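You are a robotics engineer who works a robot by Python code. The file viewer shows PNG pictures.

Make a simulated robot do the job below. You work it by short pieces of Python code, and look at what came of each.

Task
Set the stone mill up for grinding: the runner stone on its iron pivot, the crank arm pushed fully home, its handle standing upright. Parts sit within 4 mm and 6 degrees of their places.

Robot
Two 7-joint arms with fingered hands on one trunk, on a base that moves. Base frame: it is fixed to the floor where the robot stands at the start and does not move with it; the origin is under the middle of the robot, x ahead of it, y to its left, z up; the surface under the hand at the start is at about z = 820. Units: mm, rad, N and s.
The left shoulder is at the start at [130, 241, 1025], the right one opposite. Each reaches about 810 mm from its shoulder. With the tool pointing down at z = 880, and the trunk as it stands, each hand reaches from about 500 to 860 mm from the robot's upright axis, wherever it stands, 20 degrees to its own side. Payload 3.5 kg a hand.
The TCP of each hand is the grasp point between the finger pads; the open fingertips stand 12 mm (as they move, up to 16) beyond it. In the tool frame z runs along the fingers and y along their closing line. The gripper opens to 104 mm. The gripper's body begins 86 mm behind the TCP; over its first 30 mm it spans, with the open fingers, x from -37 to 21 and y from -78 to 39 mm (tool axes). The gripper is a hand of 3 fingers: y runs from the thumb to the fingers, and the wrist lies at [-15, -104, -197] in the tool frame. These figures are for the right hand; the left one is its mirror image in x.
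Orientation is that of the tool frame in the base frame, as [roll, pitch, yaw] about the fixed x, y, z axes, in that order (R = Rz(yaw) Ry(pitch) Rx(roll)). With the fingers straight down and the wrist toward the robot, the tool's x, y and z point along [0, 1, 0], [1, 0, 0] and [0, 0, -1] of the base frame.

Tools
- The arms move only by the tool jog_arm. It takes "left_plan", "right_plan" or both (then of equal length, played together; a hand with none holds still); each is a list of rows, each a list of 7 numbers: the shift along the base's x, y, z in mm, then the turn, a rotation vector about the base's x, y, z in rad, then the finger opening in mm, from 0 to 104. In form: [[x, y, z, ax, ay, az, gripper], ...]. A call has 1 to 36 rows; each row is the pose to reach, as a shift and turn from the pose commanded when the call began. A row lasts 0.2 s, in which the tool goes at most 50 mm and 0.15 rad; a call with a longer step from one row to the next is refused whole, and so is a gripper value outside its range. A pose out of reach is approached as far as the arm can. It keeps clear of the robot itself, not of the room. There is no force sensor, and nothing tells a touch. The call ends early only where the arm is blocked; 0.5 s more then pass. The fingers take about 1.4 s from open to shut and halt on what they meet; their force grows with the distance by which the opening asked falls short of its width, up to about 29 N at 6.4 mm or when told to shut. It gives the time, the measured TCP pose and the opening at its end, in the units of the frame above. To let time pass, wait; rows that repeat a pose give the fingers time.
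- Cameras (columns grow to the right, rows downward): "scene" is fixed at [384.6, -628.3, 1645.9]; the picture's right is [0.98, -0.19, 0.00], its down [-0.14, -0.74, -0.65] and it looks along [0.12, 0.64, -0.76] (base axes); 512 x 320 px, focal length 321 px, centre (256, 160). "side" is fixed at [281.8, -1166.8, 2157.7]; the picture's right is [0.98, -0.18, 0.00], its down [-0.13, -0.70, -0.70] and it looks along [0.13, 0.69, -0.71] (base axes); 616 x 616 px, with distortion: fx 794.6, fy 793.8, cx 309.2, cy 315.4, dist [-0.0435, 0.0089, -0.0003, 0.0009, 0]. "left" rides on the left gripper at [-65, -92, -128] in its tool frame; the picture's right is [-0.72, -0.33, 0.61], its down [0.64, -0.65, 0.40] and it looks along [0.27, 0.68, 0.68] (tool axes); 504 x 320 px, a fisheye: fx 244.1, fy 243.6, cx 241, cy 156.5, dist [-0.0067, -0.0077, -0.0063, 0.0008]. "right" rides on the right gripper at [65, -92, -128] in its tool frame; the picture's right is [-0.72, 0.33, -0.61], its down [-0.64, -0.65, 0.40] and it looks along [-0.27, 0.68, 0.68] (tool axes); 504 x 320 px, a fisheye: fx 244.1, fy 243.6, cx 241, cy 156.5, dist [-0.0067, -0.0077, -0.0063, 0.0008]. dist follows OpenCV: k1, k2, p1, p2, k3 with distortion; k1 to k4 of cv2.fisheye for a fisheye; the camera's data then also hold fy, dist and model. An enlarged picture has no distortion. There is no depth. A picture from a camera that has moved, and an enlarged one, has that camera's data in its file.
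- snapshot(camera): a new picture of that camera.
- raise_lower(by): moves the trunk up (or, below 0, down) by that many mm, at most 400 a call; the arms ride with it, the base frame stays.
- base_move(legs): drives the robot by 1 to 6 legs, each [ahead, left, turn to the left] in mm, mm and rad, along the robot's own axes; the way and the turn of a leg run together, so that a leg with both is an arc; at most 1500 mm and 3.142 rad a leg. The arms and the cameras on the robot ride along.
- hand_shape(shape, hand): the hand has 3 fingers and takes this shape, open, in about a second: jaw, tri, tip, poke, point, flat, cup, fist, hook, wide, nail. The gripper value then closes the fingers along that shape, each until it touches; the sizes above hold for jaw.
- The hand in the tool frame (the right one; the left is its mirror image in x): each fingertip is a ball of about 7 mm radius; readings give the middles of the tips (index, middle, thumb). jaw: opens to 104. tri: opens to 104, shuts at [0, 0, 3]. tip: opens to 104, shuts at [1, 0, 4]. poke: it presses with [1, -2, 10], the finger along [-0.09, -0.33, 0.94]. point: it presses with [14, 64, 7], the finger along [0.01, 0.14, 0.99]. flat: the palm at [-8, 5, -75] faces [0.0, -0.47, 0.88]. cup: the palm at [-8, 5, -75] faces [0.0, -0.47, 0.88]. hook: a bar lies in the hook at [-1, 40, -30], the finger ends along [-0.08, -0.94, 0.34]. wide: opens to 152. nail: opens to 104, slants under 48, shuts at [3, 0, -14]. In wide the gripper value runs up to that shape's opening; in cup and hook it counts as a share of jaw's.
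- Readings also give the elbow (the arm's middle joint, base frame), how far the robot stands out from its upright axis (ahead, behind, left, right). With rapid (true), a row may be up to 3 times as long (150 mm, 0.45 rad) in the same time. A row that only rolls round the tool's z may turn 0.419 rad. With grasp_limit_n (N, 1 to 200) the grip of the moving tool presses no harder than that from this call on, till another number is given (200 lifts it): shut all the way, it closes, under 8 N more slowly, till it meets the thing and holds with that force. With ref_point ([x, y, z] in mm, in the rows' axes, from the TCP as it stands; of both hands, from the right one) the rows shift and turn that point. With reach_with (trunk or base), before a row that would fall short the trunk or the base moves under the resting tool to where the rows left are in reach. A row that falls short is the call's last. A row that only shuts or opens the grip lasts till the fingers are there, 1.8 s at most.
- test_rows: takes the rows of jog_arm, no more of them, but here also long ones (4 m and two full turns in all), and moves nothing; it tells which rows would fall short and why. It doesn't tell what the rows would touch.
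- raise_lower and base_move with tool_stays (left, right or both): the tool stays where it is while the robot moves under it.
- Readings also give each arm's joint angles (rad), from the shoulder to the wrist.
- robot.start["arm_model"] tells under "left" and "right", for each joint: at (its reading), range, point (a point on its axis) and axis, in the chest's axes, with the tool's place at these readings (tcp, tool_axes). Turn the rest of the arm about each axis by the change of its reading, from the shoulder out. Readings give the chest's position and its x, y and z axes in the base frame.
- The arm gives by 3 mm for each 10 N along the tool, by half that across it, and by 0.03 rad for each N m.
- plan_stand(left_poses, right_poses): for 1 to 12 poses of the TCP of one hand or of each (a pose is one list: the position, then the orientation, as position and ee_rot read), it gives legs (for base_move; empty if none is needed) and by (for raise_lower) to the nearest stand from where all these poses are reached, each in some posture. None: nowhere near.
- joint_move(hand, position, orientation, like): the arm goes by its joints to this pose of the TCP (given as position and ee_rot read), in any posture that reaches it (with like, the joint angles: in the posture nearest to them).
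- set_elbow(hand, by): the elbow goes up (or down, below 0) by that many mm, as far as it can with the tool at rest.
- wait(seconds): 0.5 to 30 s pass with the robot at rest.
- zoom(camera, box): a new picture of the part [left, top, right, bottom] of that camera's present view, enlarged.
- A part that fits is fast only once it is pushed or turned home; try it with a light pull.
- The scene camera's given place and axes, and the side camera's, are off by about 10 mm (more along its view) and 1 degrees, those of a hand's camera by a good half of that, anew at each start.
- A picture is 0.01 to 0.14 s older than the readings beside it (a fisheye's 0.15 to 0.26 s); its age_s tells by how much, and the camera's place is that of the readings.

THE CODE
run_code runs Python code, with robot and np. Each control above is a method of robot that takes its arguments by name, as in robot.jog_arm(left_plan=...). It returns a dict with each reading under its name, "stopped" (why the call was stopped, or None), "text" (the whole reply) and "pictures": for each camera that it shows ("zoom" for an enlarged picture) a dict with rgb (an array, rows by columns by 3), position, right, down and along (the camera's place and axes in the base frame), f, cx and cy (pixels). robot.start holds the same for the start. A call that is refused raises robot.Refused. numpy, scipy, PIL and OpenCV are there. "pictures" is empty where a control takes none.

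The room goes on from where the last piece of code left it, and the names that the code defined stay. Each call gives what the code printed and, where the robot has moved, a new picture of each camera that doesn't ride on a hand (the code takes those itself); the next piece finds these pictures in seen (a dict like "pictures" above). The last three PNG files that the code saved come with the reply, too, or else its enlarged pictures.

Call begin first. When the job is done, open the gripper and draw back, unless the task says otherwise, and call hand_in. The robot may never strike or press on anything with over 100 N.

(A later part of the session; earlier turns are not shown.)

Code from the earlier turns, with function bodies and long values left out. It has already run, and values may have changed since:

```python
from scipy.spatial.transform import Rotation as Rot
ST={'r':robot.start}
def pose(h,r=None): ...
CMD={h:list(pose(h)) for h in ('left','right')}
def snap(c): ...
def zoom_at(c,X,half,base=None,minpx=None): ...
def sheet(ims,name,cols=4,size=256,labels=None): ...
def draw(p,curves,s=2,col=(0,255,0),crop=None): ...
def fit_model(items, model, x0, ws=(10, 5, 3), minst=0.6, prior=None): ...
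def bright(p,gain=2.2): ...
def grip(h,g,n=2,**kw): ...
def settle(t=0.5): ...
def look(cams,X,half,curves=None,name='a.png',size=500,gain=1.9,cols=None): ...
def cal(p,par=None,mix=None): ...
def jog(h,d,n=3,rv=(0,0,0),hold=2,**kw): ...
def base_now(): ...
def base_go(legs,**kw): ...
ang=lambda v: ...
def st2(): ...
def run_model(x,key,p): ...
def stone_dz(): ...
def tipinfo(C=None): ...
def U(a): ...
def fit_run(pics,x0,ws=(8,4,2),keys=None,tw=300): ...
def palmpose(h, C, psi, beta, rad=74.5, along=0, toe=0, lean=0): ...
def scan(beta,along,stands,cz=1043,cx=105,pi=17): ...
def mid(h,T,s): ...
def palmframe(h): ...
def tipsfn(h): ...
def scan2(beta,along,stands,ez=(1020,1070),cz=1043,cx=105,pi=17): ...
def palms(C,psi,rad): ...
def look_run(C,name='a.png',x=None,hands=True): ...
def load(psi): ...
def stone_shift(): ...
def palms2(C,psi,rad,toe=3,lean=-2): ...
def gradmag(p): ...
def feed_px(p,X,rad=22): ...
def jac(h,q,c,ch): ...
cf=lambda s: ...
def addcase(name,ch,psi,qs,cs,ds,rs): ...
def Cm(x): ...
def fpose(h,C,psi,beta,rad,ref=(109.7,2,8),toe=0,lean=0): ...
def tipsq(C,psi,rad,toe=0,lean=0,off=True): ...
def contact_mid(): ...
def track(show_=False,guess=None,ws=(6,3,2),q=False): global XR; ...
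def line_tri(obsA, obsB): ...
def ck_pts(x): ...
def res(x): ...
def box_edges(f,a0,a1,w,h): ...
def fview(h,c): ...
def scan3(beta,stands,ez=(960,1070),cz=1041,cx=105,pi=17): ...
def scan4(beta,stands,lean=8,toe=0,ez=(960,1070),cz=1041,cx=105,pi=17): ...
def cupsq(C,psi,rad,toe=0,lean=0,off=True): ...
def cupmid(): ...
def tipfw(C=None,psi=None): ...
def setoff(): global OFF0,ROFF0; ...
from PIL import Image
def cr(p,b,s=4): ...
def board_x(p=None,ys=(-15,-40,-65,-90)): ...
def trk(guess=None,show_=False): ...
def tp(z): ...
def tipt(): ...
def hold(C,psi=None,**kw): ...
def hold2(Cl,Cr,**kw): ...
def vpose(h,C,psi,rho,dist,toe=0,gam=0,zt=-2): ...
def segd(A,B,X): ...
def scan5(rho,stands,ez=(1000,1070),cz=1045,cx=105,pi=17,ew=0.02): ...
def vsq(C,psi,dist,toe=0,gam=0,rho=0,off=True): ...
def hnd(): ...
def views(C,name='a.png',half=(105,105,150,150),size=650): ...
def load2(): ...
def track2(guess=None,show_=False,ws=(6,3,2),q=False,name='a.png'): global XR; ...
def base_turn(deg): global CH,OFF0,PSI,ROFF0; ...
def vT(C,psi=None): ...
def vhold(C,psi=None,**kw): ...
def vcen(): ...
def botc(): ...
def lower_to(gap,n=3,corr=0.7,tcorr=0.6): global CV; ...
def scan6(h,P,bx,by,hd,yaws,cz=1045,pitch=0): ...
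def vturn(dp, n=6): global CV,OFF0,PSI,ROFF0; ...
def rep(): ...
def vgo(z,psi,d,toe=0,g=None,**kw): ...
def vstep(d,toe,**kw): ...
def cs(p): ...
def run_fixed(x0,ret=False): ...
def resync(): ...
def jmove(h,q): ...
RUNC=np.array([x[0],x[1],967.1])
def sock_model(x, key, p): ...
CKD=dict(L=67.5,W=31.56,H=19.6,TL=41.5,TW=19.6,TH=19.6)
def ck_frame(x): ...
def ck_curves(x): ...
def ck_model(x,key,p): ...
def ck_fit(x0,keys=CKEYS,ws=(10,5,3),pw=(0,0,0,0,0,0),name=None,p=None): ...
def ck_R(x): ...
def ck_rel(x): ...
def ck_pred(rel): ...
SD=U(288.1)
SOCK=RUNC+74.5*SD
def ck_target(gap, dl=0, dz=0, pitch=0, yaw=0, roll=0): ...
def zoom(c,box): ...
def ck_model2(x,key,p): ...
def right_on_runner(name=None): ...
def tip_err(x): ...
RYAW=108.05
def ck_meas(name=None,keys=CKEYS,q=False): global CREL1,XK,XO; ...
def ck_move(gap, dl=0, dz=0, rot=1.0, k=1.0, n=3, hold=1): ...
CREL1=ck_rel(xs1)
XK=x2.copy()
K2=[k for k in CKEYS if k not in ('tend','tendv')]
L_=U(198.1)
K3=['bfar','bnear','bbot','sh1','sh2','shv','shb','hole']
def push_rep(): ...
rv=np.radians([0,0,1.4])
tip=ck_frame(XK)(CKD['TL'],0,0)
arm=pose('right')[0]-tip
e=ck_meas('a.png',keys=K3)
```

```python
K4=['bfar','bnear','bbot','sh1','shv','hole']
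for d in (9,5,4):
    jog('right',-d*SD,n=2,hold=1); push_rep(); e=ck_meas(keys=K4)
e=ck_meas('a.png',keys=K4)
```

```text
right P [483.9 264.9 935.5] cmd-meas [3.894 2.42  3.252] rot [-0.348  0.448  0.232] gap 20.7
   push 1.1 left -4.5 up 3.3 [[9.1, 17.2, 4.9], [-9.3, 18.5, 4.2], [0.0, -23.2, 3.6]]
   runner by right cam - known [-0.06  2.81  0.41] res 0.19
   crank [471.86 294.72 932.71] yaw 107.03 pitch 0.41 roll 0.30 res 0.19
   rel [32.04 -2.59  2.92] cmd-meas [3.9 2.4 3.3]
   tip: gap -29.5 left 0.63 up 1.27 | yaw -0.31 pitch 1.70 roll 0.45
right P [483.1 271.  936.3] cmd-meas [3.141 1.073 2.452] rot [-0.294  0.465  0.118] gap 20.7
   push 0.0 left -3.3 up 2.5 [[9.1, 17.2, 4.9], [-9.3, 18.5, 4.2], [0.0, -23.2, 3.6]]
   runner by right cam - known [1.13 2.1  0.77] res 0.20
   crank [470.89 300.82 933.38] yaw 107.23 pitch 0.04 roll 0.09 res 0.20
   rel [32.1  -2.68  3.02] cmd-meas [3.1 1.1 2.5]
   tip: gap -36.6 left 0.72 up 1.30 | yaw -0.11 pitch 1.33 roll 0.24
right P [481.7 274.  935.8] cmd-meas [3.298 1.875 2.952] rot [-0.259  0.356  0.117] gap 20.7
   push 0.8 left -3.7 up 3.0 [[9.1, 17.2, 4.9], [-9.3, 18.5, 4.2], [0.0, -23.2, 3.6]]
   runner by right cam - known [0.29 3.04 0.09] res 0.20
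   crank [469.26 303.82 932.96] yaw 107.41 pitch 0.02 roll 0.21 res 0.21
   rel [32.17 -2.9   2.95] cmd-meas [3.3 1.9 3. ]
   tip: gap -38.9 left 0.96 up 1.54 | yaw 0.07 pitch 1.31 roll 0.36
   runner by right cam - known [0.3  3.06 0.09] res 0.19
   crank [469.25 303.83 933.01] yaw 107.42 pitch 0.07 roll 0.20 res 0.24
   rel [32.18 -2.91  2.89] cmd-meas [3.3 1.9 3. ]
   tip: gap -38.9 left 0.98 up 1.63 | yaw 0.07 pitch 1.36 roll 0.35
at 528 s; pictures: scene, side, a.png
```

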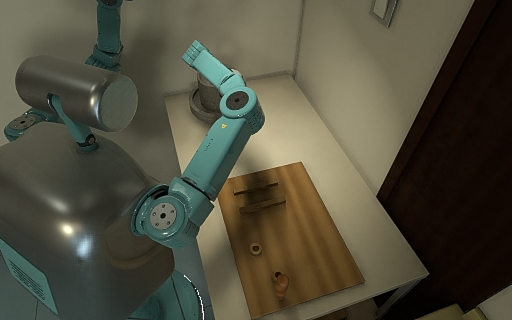

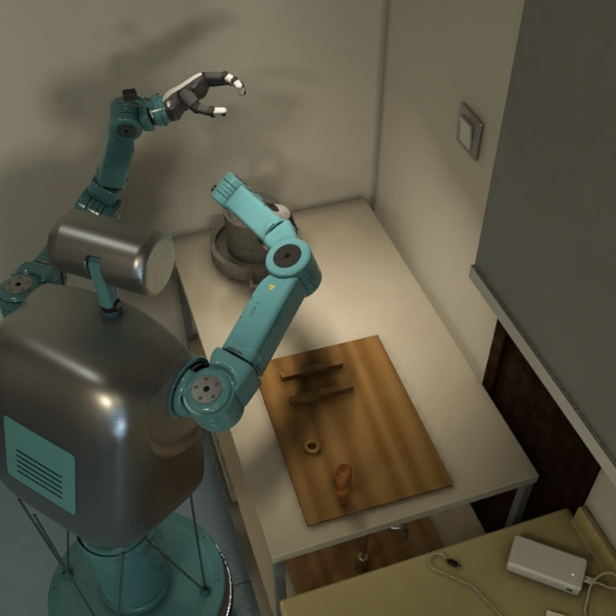

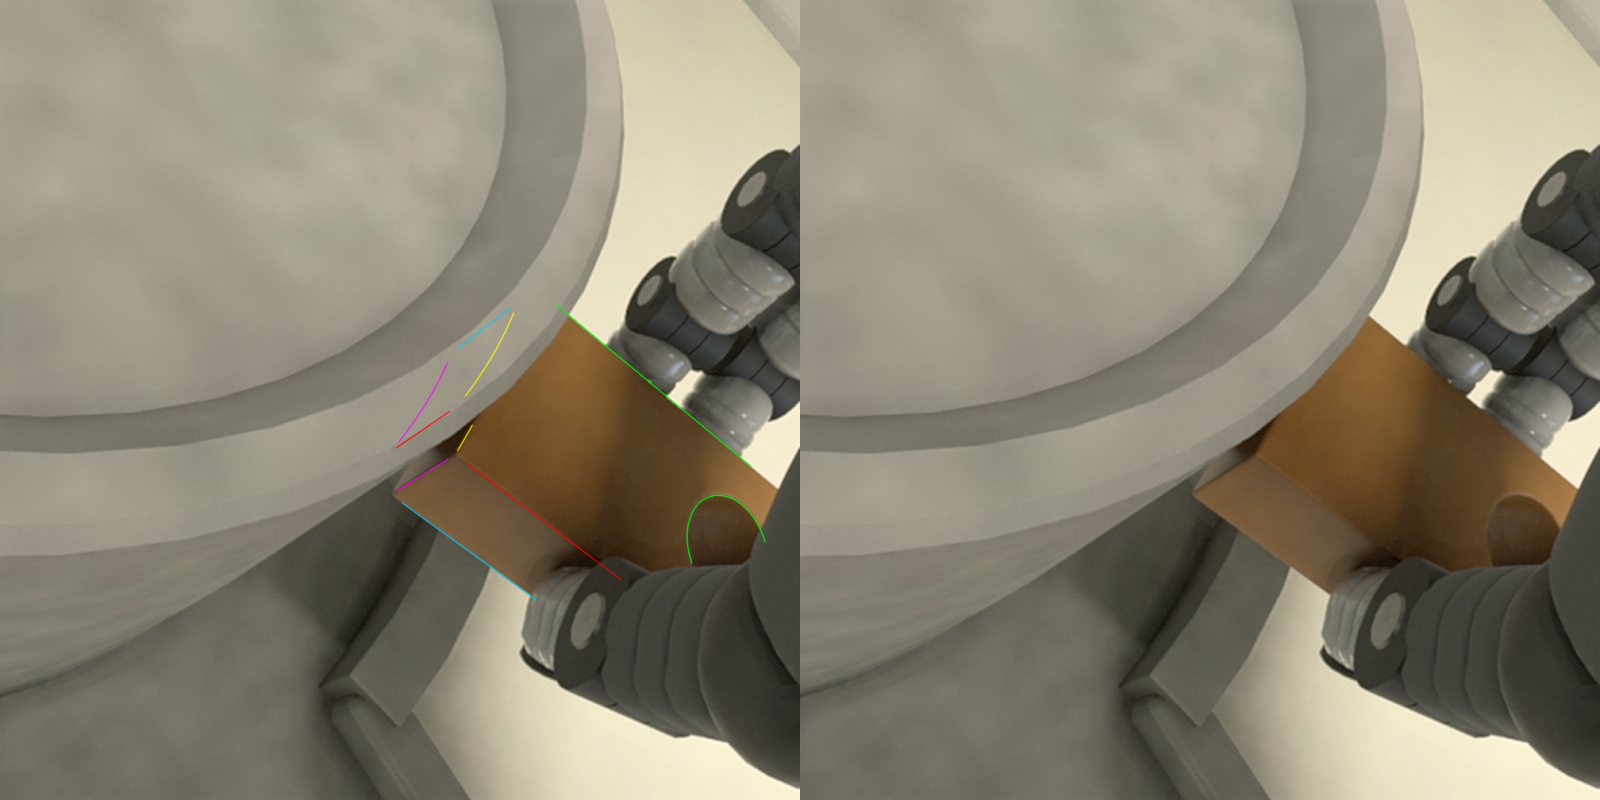

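```python
K5=['bfar','bnear','bbot','shv','hole']
for d,dz in ((4,-0.7),(3,0),(3,0)):
    jog('right',-d*SD+[0,0,dz],n=2,hold=1); push_rep(); e=ck_meas(keys=K5)
e=ck_meas('a.png',keys=K5)
```

```text
right P [481.5 275.6 936.2] cmd-meas [2.255 4.077 1.852] rot [-0.163  0.626  0.403] gap 20.7
   push 3.2 left -3.4 up 1.9 [[9.1, 17.2, 4.9], [-9.3, 18.5, 4.2], [-0.3, -22.6, 2.8]]
   runner by right cam - known [0.9  1.89 0.42] res 0.21
   crank [469.12 304.83 933.33] yaw 107.83 pitch 0.03 roll 0.04 res 0.19
   rel [31.59 -3.19  2.86] cmd-meas [2.3 4.1 1.9]
   tip: gap -41.1 left 1.31 up 1.60 | yaw 0.48 pitch 1.32 roll 0.19
right P [481.5 277.5 935.2] cmd-meas [1.323 5.028 2.852] rot [-0.183  0.5    0.575] gap 20.7
   push 4.4 left -2.8 up 2.9 [[8.1, 16.8, 4.8], [-10.3, 18.0, 4.1], [-2.1, -23.8, 3.0]]
   runner by right cam - known [ 0.86  2.94 -0.13] res 0.19
   crank [469.31 305.6  932.45] yaw 109.05 pitch 1.06 roll 0.40 res 0.23
   rel [30.43 -3.43  2.77] cmd-meas [1.3 5.  2.9]
   tip: gap -40.8 left 2.06 up 2.01 | yaw 1.71 pitch 2.35 roll 0.55
right P [480.4 280.3 934.4] cmd-meas [1.491 5.08  3.652] rot [-0.149  0.391  0.461] gap 20.8
   push 4.4 left -3.0 up 3.7 [[6.8, 17.4, 4.1], [-8.7, 18.4, 3.9], [-2.1, -23.8, 3.0]]
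   runner by right cam - known [-0.88  4.79 -0.68] res 0.19
   crank [467.71 307.51 932.4 ] yaw 110.40 pitch 2.38 roll 0.49 res 0.30
   rel [29.74 -4.1   2.02] cmd-meas [1.5 5.1 3.7]
   tip: gap -40.7 left 2.88 up 3.47 | yaw 3.06 pitch 3.67 roll 0.65
   runner by right cam - known [-0.88  4.79 -0.69] res 0.19
   crank [467.83 307.46 932.15] yaw 110.38 pitch 2.20 roll 0.52 res 0.25
   rel [29.65 -4.    2.27] cmd-meas [1.5 5.1 3.7]
   tip: gap -40.6 left 2.77 up 3.09 | yaw 3.04 pitch 3.49 roll 0.67
at 530 s; pictures: scene, side, a.png
```

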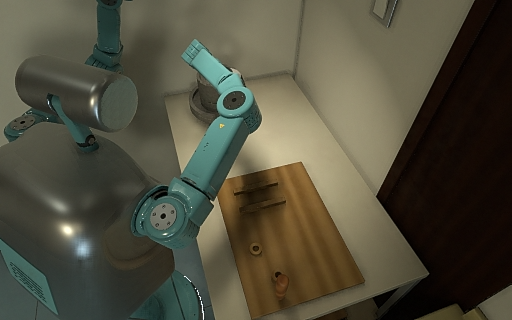

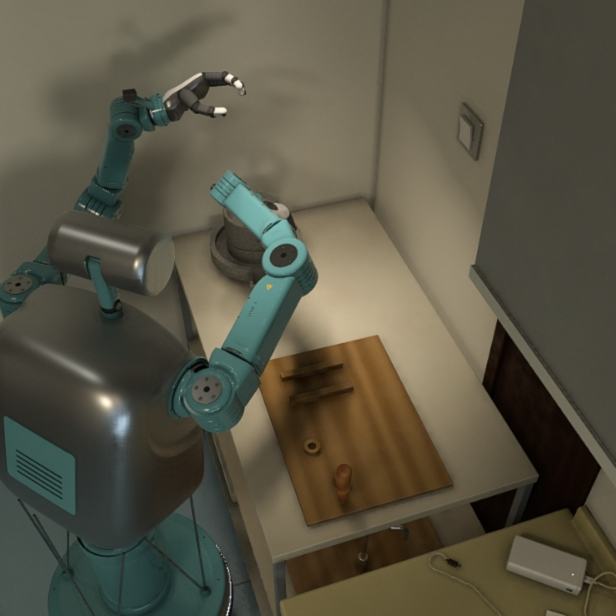

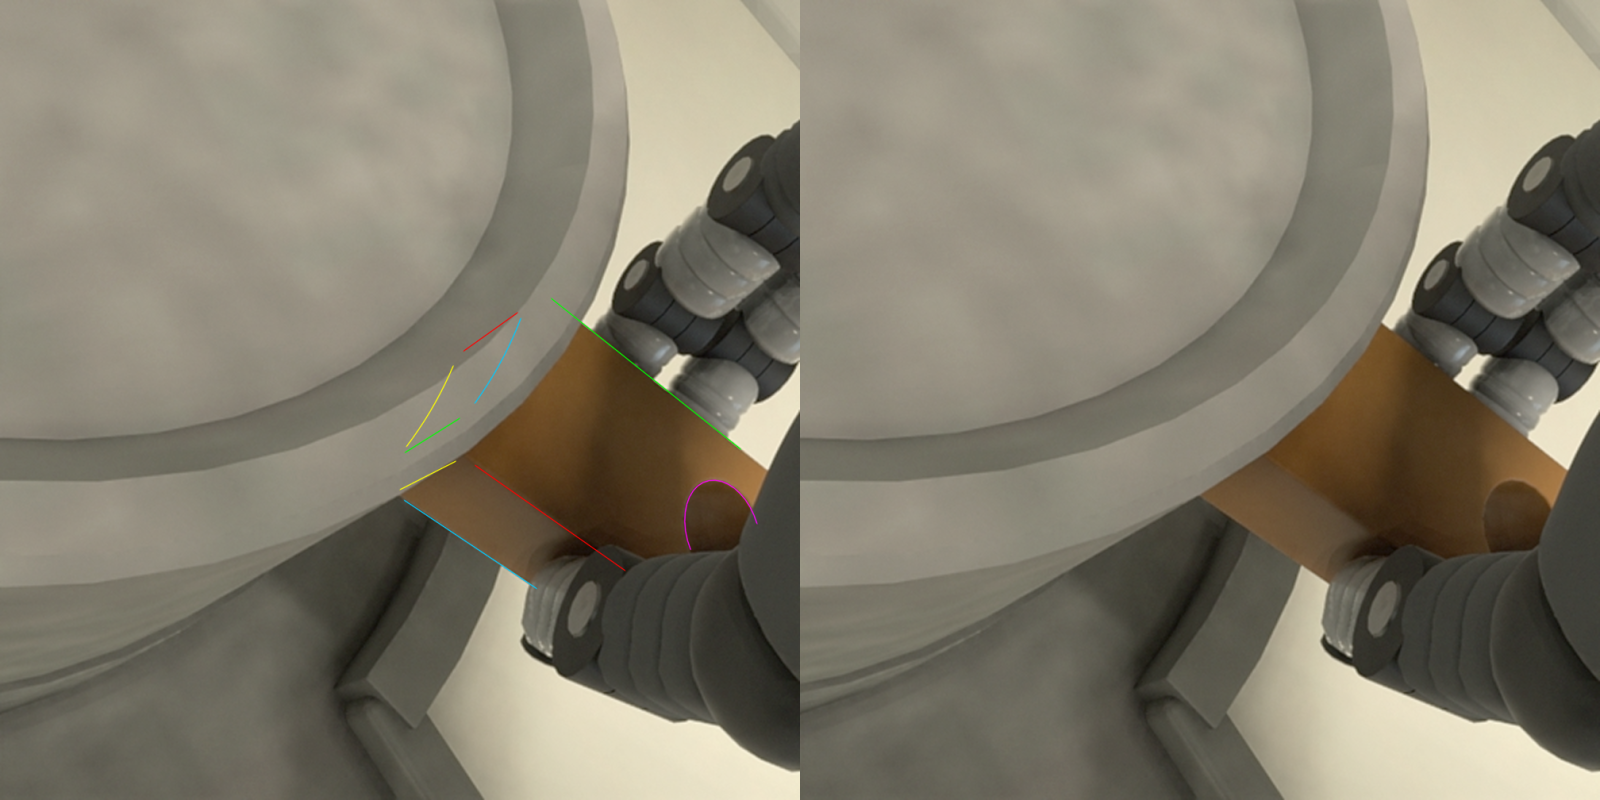

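```python
def both_meas(name=None):
    global CREL1
    base=cal(snap('right'),mix=1.0); p=cal(zoom_at('right',RUNC+10*SD,80,base),mix=1.0); a=ang(np.array(p['position'])-RUNC)
    mdl=lambda x,key,p: run_model([x[0],x[1],x[2],0,0,x[3]],key,p)
    keys=[('in',0,357),('floor',a+100,a+260),('feed',0,1)]
    xr,e=fit_model([(p,k) for k in keys],mdl,np.r_[XO,np.radians(RYAW)],ws=(10,5,2),minst=0.4)
    x0=ck_pred(CREL1); x0[4:]=[np.radians(-0.5),0]; pr=cal(zoom_at('right',ck_frame(x0)(-15,0,0),52,base),mix=1.0)
    x=ck_fit(x0,p=pr,keys=['bfar','bnear','bbot','hole'],ws=(10,5,3),pw=(0,0,0,0,2000,2000)); CREL1=ck_rel(x)
    hole=ck_frame(x)(-45.6,0,0)-xr[:3]
    print('   runner',np.round(xr[:3]-RUNC,1),'yaw %.1f'%np.degrees(xr[3]),'| hole radius %.2f az %.1f z %.1f'%(np.hypot(*hole[:2]),ang(hole)%360,hole[2]))
    if name: sheet([draw(bright(pr,1.7),[ck_model(x,k,pr) for k in ['bfar','bnear','bbot','hole']],2),draw(bright(p,1.7),[mdl(xr,k,p) for k in keys],2)],name,2,800)
both_meas()
jog('right',-3.5*SD,n=2,hold=1,grasp_limit_n=200); push_rep(); both_meas()
jog('right',6*SD,n=2,hold=1); push_rep(); both_meas()
jog('right',5*SD,n=2,hold=1); push_rep(); both_meas('a.png')
```

```text
crank [468.33 307.9  931.28] yaw 108.54 pitch -0.50 roll 0.00 res 0.39
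   runner [-0.9  4.8 -0.7] yaw 107.9 | hole radius 120.39 az 288.1 z -34.7
right P [480.4 280.2 934.9] cmd-meas [0.404 8.507 3.152] rot [0.163 0.548 0.631] gap 20.0
   push 8.0 left -3.0 up 3.2 [[8.7, 17.5, 3.4], [-10.3, 17.9, 4.2], [-3.8, -22.5, 2.2]]
   crank [468.49 306.56 932.1 ] yaw 108.35 pitch -0.50 roll 0.00 res 0.22
   runner [-0.3  3.5 -0.5] yaw 107.8 | hole radius 120.30 az 287.9 z -34.1
right P [478.9 280.3 935.5] cmd-meas [3.768 2.704 2.552] rot [-0.074  0.534  0.46 ] gap 20.1
   push 1.4 left -4.4 up 2.6 [[8.2, 17.2, 4.3], [-9.9, 18.3, 4.4], [-1.9, -23.2, 2.7]]
   crank [467.15 307.15 932.71] yaw 107.58 pitch -0.50 roll -0.00 res 0.19
   runner [-1.1  4.2  0.2] yaw 107.6 | hole radius 120.22 az 287.3 z -34.2
right P [479.2 278.5 936.6] cmd-meas [ 5.021 -0.249  1.452] rot [-0.277  0.41   0.003] gap 19.9
   push -1.8 left -4.7 up 1.5 [[8.2, 17.2, 4.3], [-8.6, 17.3, 4.2], [-0.7, -22.6, 3.2]]
   crank [467.49 306.34 933.93] yaw 106.45 pitch -0.50 roll -0.00 res 0.20
   runner [-1.3  3.4  2.1] yaw 107.9 | hole radius 120.41 az 287.1 z -34.9
at 532 s; pictures: scene, side, a.png
```

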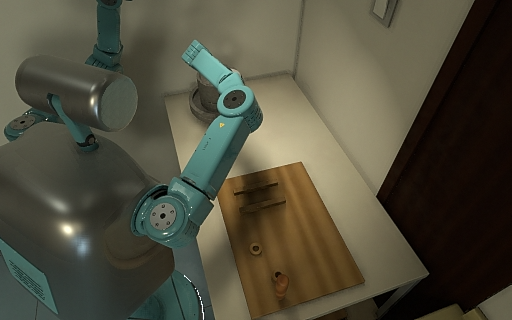

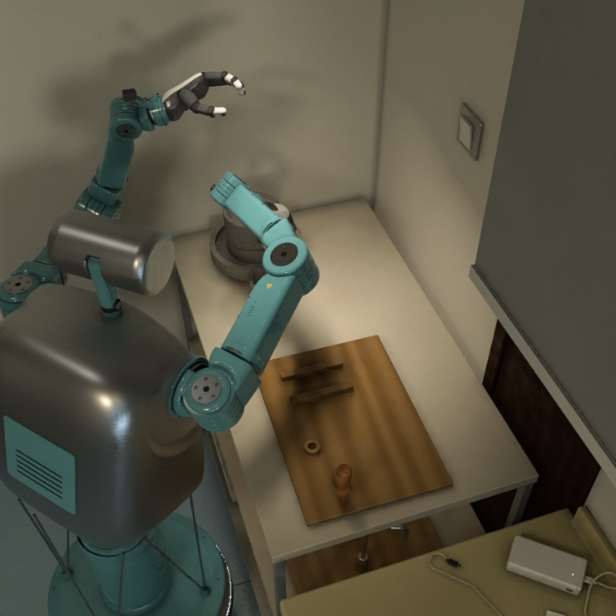

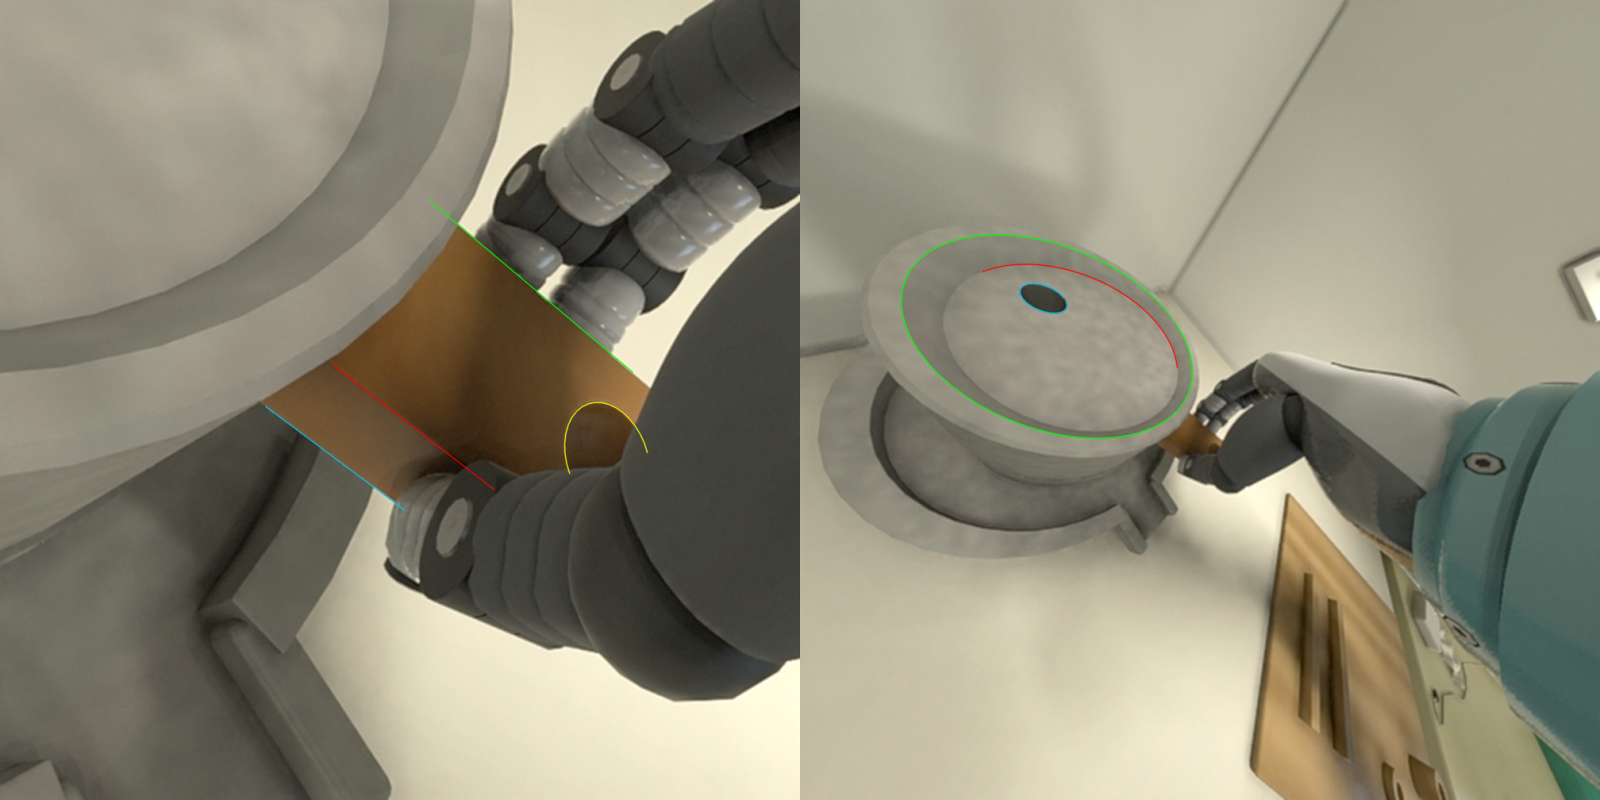

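```python
jog('right',3*SD,n=2,hold=1); push_rep(); both_meas('a.png')
```

```text
right P [480.3 277.4 935.9] cmd-meas [ 4.853 -2.     2.152] rot [-0.297  0.283 -0.284] gap 20.0
   push -3.4 left -4.0 up 2.2 [[8.2, 17.2, 4.3], [-8.6, 17.3, 4.2], [0.4, -22.9, 2.9]]
   crank [468.15 306.49 933.33] yaw 106.14 pitch -0.50 roll -0.00 res 0.21
   runner [-0.3  3.9  0.8] yaw 107.9 | hole radius 120.64 az 286.8 z -34.2
at 533 s; pictures: scene, side, a.png
```

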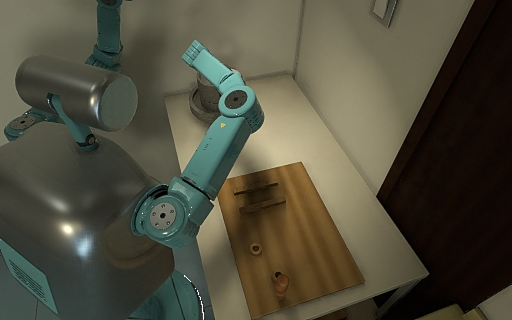

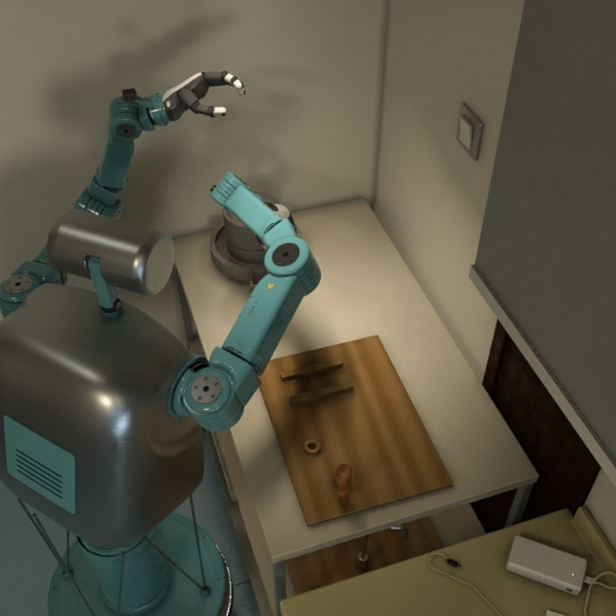

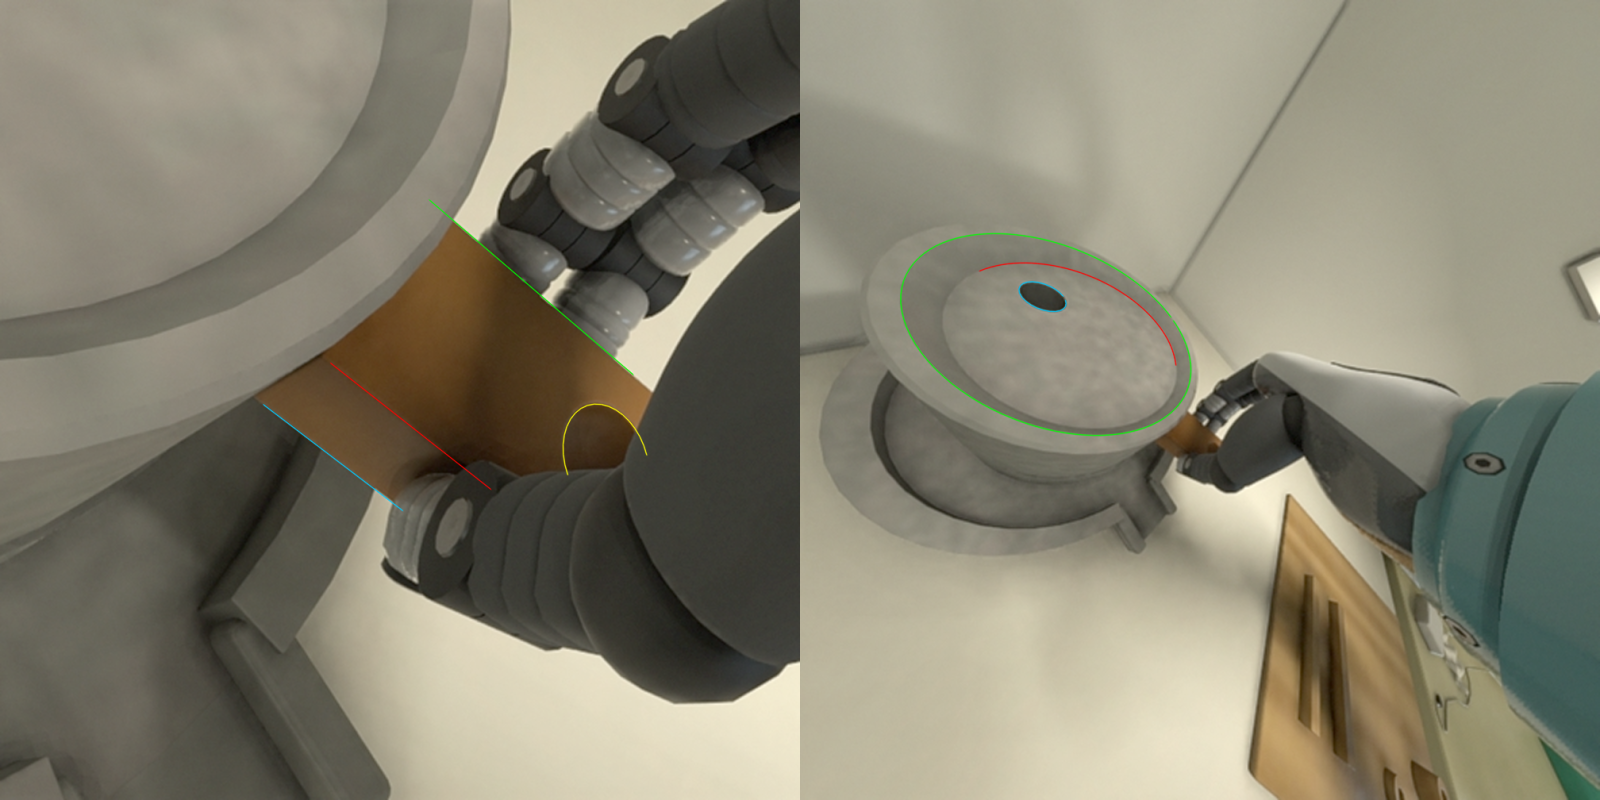

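```python
jog('right',-12*SD-0.7*L_,n=3,hold=1); push_rep(); both_meas()
jog('right',5*SD,n=2,hold=1); push_rep(); both_meas()
grip('right',0,n=2,grasp_limit_n=4)
grip('right',52,n=2,grasp_limit_n=200); both_meas()
jog('right',[0,0,30],n=3,hold=0); jog('right',30*SD+[0,0,60],n=3,hold=1)
views(SOCK+25*SD,half=(90,90,110,110))
```

```text
right P [481.1 280.4 935.6] cmd-meas [0.99  6.623 2.452] rot [0.288 0.528 0.287] gap 19.9
   push 6.0 left -3.0 up 2.5 [[7.3, 17.5, 4.4], [-9.1, 17.3, 3.0], [-1.9, -22.7, 3.0]]
   crank [469.02 308.11 932.81] yaw 107.01 pitch -0.50 roll 0.00 res 0.20
   runner [ 0.5  5.1 -0.2] yaw 107.8 | hole radius 120.30 az 287.2 z -33.7
right P [481.3 278.  935.9] cmd-meas [2.344 4.271 2.152] rot [0.141 0.422 0.173] gap 19.5
   push 3.3 left -3.6 up 2.2 [[7.9, 16.8, 4.2], [-7.2, 17.3, 3.4], [-0.1, -22.7, 2.2]]
   crank [469.02 305.38 933.13] yaw 107.51 pitch -0.50 roll 0.00 res 0.19
   runner [0.1 2.3 0.6] yaw 107.8 | hole radius 120.30 az 287.6 z -34.2
right ask 0 gap 24.4 tips [[9.5, 18.1, 5.9], [-9.2, 17.6, 3.6], [1.0, -24.7, 2.8]] P [481.2, 278.3, 935.8]
right ask 52 gap 50.9 tips [[9.4, 32.2, 4.7], [-7.7, 33.4, 4.5], [1.5, -34.4, 3.2]] P [479.7, 280.9, 936.3]
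   crank [468.56 306.84 932.63] yaw 106.13 pitch -0.50 roll 0.00 res 0.24
   runner [-0.7  4.2  1.1] yaw 107.9 | hole radius 120.81 az 287.2 z -35.2
right P [480.4 280.4 965.7] cmd-meas [3.244 1.871 2.352] rot [-0.113  0.462  0.117] gap 52.0
right P [ 490.4  252.2 1025.8] cmd-meas [2.564 1.555 2.252] rot [-0.113  0.462  0.117] gap 52.0
at 539 s; pictures: scene, side, a.png
```

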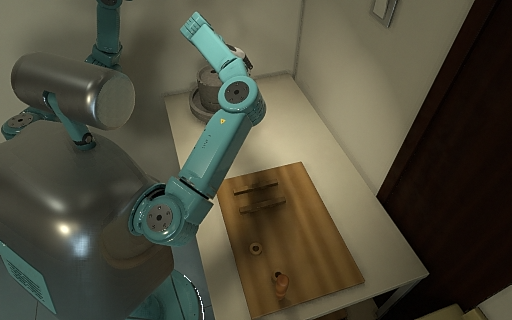

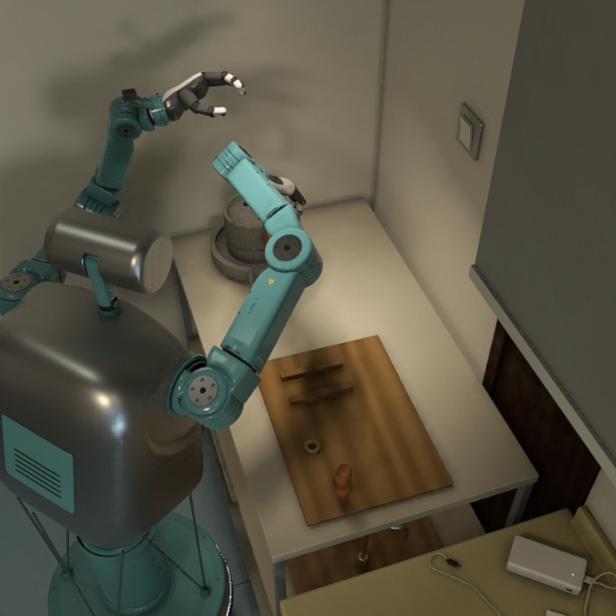

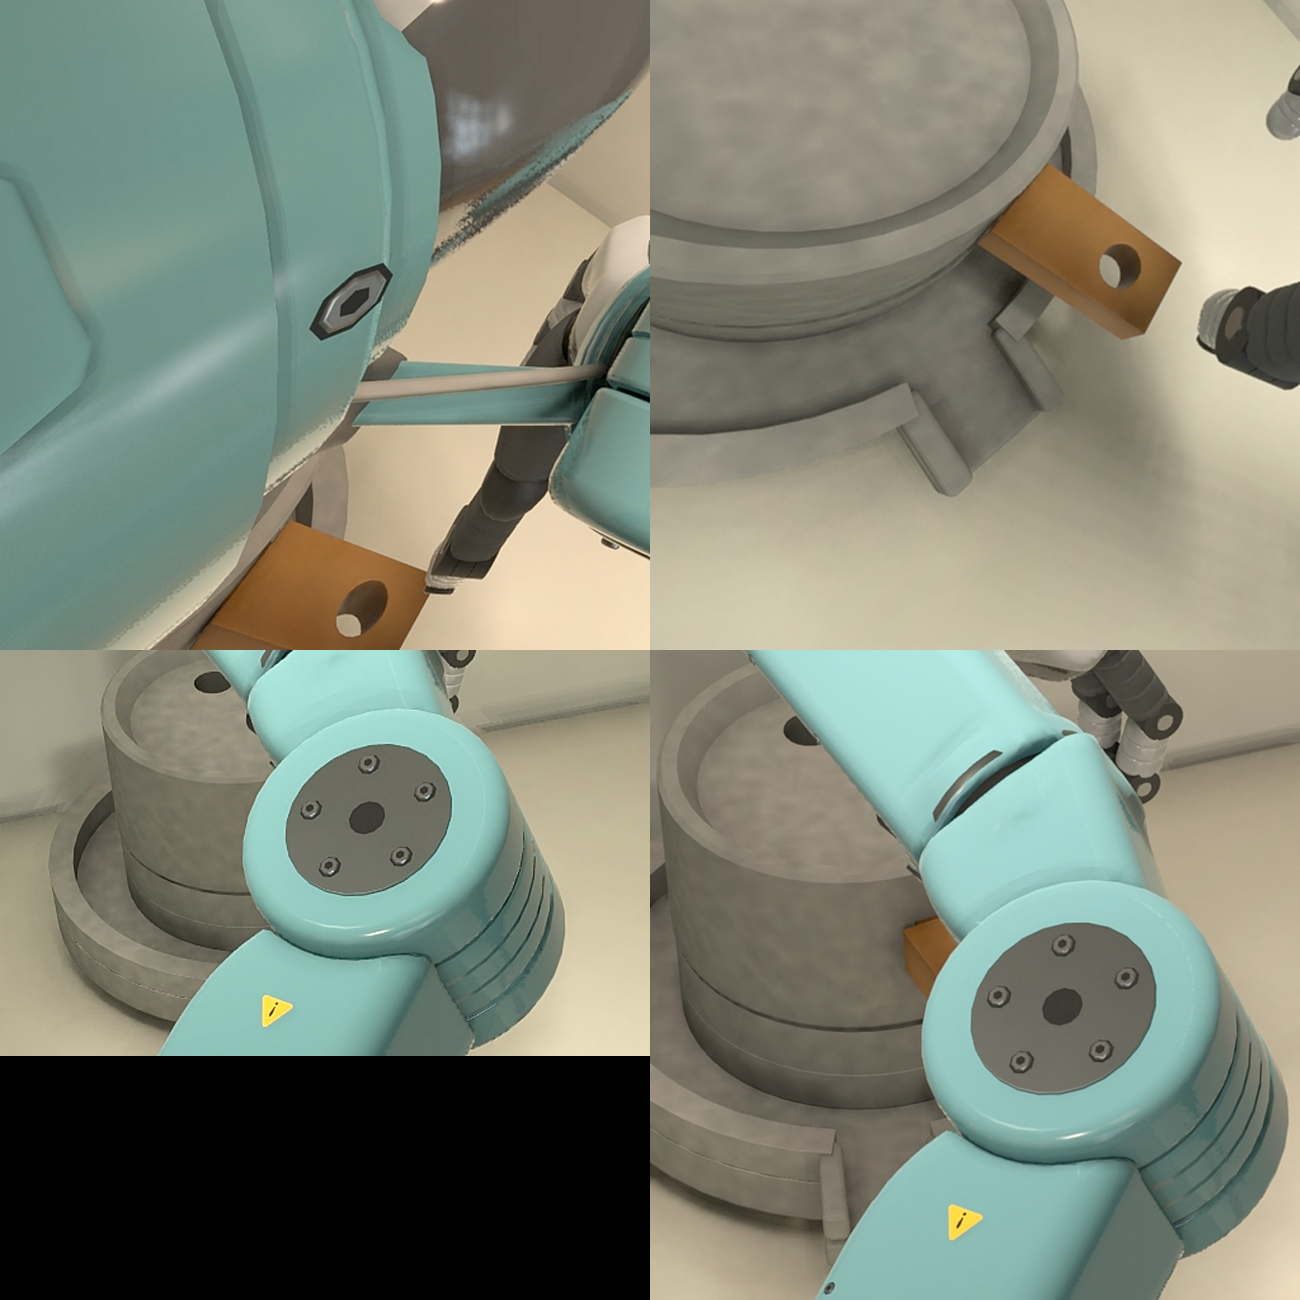

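```python
jog('right',[0,0,50],n=2,hold=0)
b,hd=base_now(); base_go([[0,0,np.radians(14-hd)]]); settle(0.5); hnd()
x=run_fixed([445.6,376.4,0,0,0,np.radians(107.9)])
look(['scene','side'],SOCK+10*SD,90,None,'a.png',800)
look(['scene','side'],np.array([499,-378,888.]),75,None,'b.png',800)
```

```text
right P [ 488.9  253.  1075.9] cmd-meas [4.064 0.755 2.152] rot [-0.023  0.37   0.231] gap 52.0
time: 542.2
left P [ 558.1  -49.5 1362.3] err [-0.241 -0.98   0.   ] rerr(deg) [-0.046  0.167 -0.175] gap 49.2 elb [354.1, 212.4, 1052.4] q [1.789, 0.251, -0.41, 1.698, 1.045, -0.998, 1.593]
right P [ 652.4  -72.8 1074.3] err [-3.821  1.576 -2.152] rerr(deg) [-0.182 -0.323 -0.231] gap 52.0 elb [453.3, -312.7, 1192.0] q [2.363, 0.056, -1.593, 1.079, 1.349, -1.77, 1.443]
t 542.2 base [22.5, -182.9, 0.25] out [694.0, 240.0, 371.0, 300.0] chest [123.3, -159.6, 1052.3]
left wall clearance {'sh': 309, 'el': 209, 'wr': 328, 'cam': 431, 'tips': 558}
right arm axis to handle top 241
    scene runner - bed [-0.6  2. ] yaw 108.1 res 0.23
    side runner - bed [-0.6  1.8] yaw 110.8 res 0.40
at 543 s; pictures: scene, side, a.png, b.png
```

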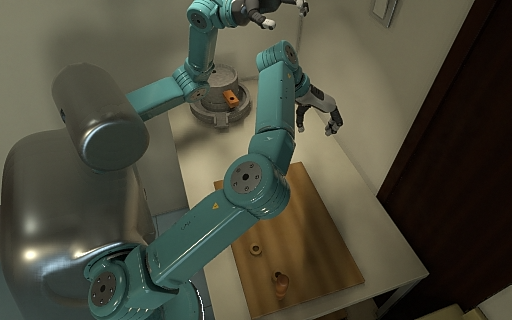

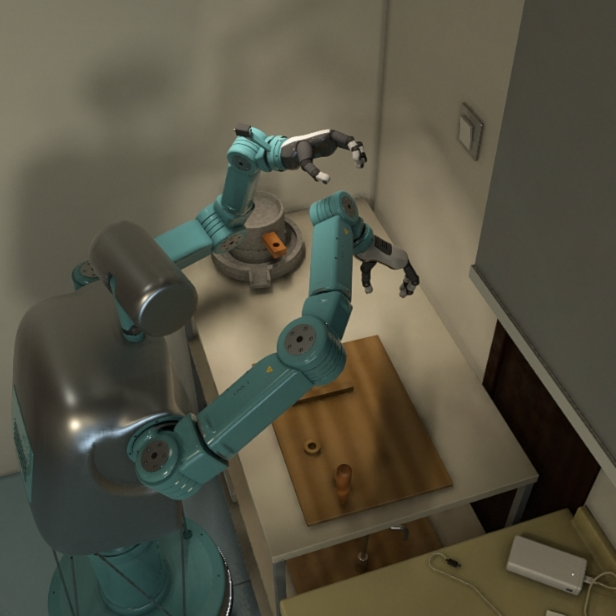

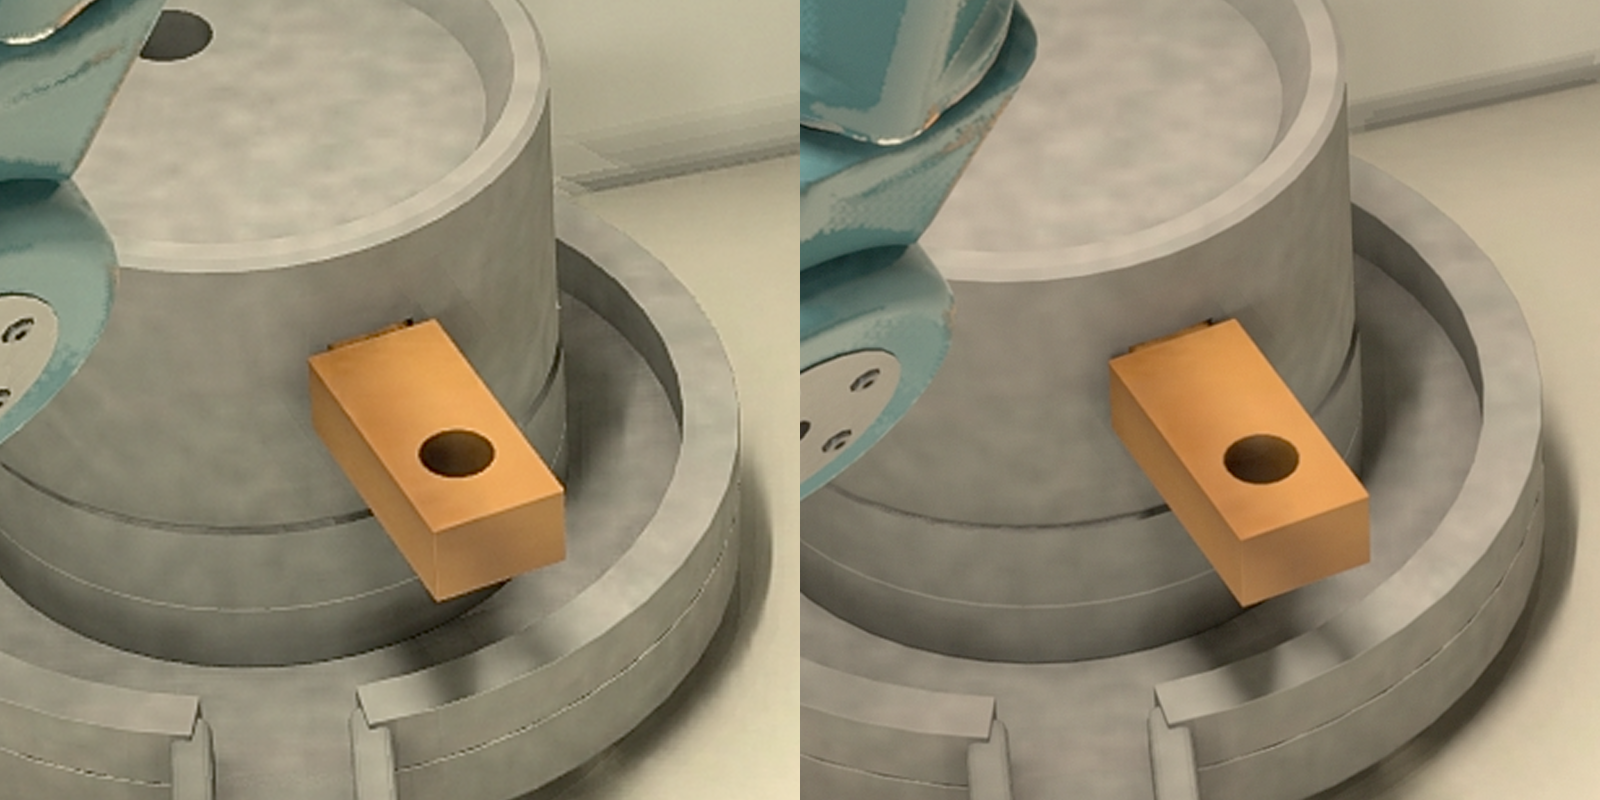

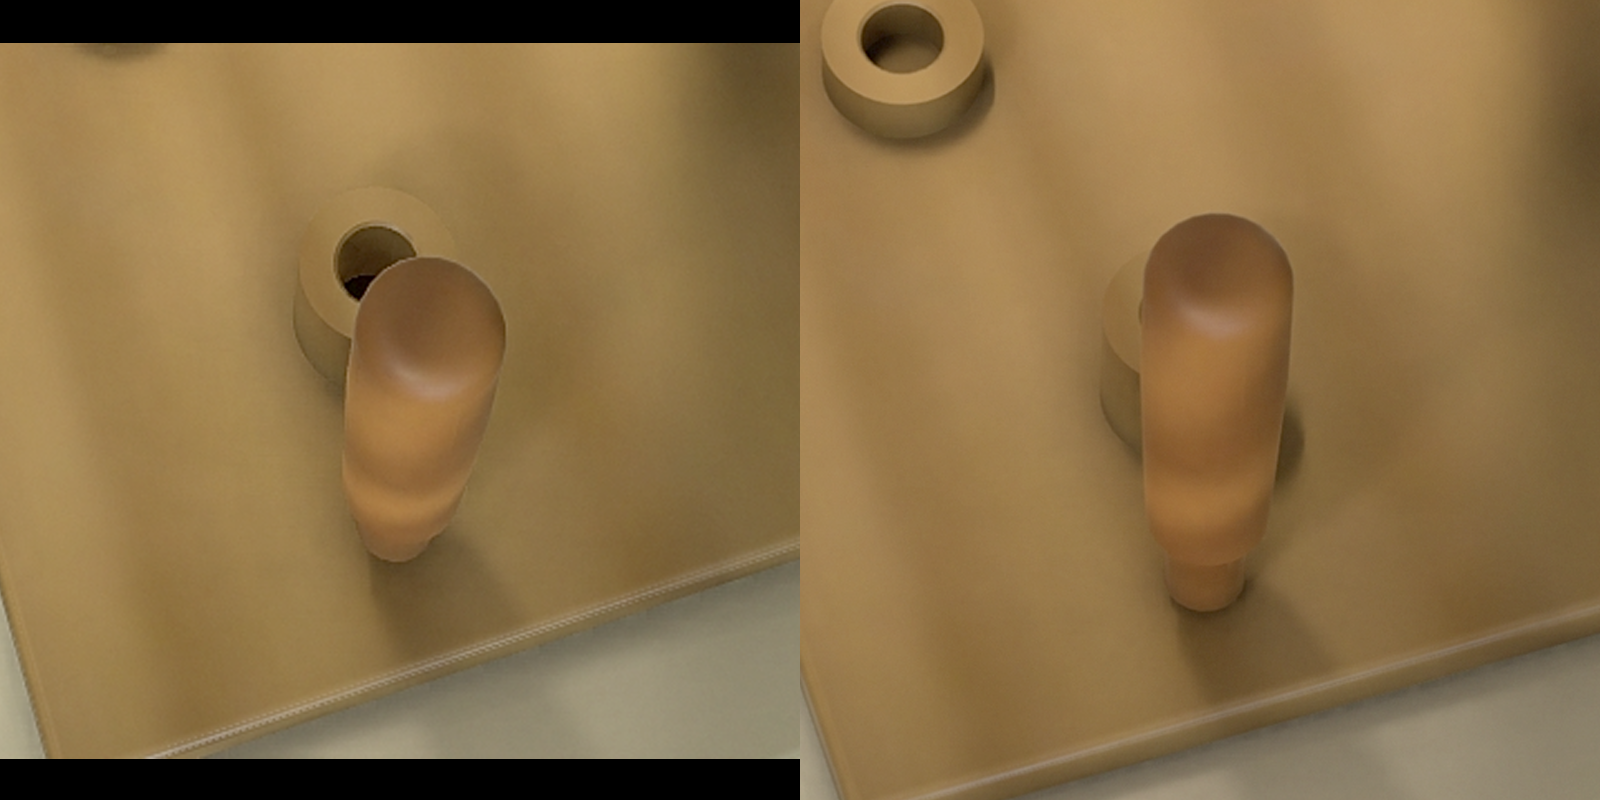

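```python
H0=np.array([499,-380,888.])
ims=[]
PH={}
for c in ('scene','side'):
    p=cal(zoom_at(c,H0,75,cal(snap(c)))); PH[c]=p
    ims.append(bright(p,1.0) if False else p['rgb']); print(c,np.asarray(p['rgb']).shape,p['f'])
sheet(ims,'h1.png',2,640)
pr=snap('right'); Image.fromarray(np.asarray(pr['rgb']).astype(np.uint8)).resize((1008,640)).save('h2.png')
ps=snap('side'); Image.fromarray(np.asarray(ps['rgb']).astype(np.uint8)).resize((924,924)).save('h3.png')
```

```text
scene (320, 512, 3) 1699.0
side (616, 616, 3) 4733.2
at 543 s; pictures: h1.png, h2.png, h3.png
```

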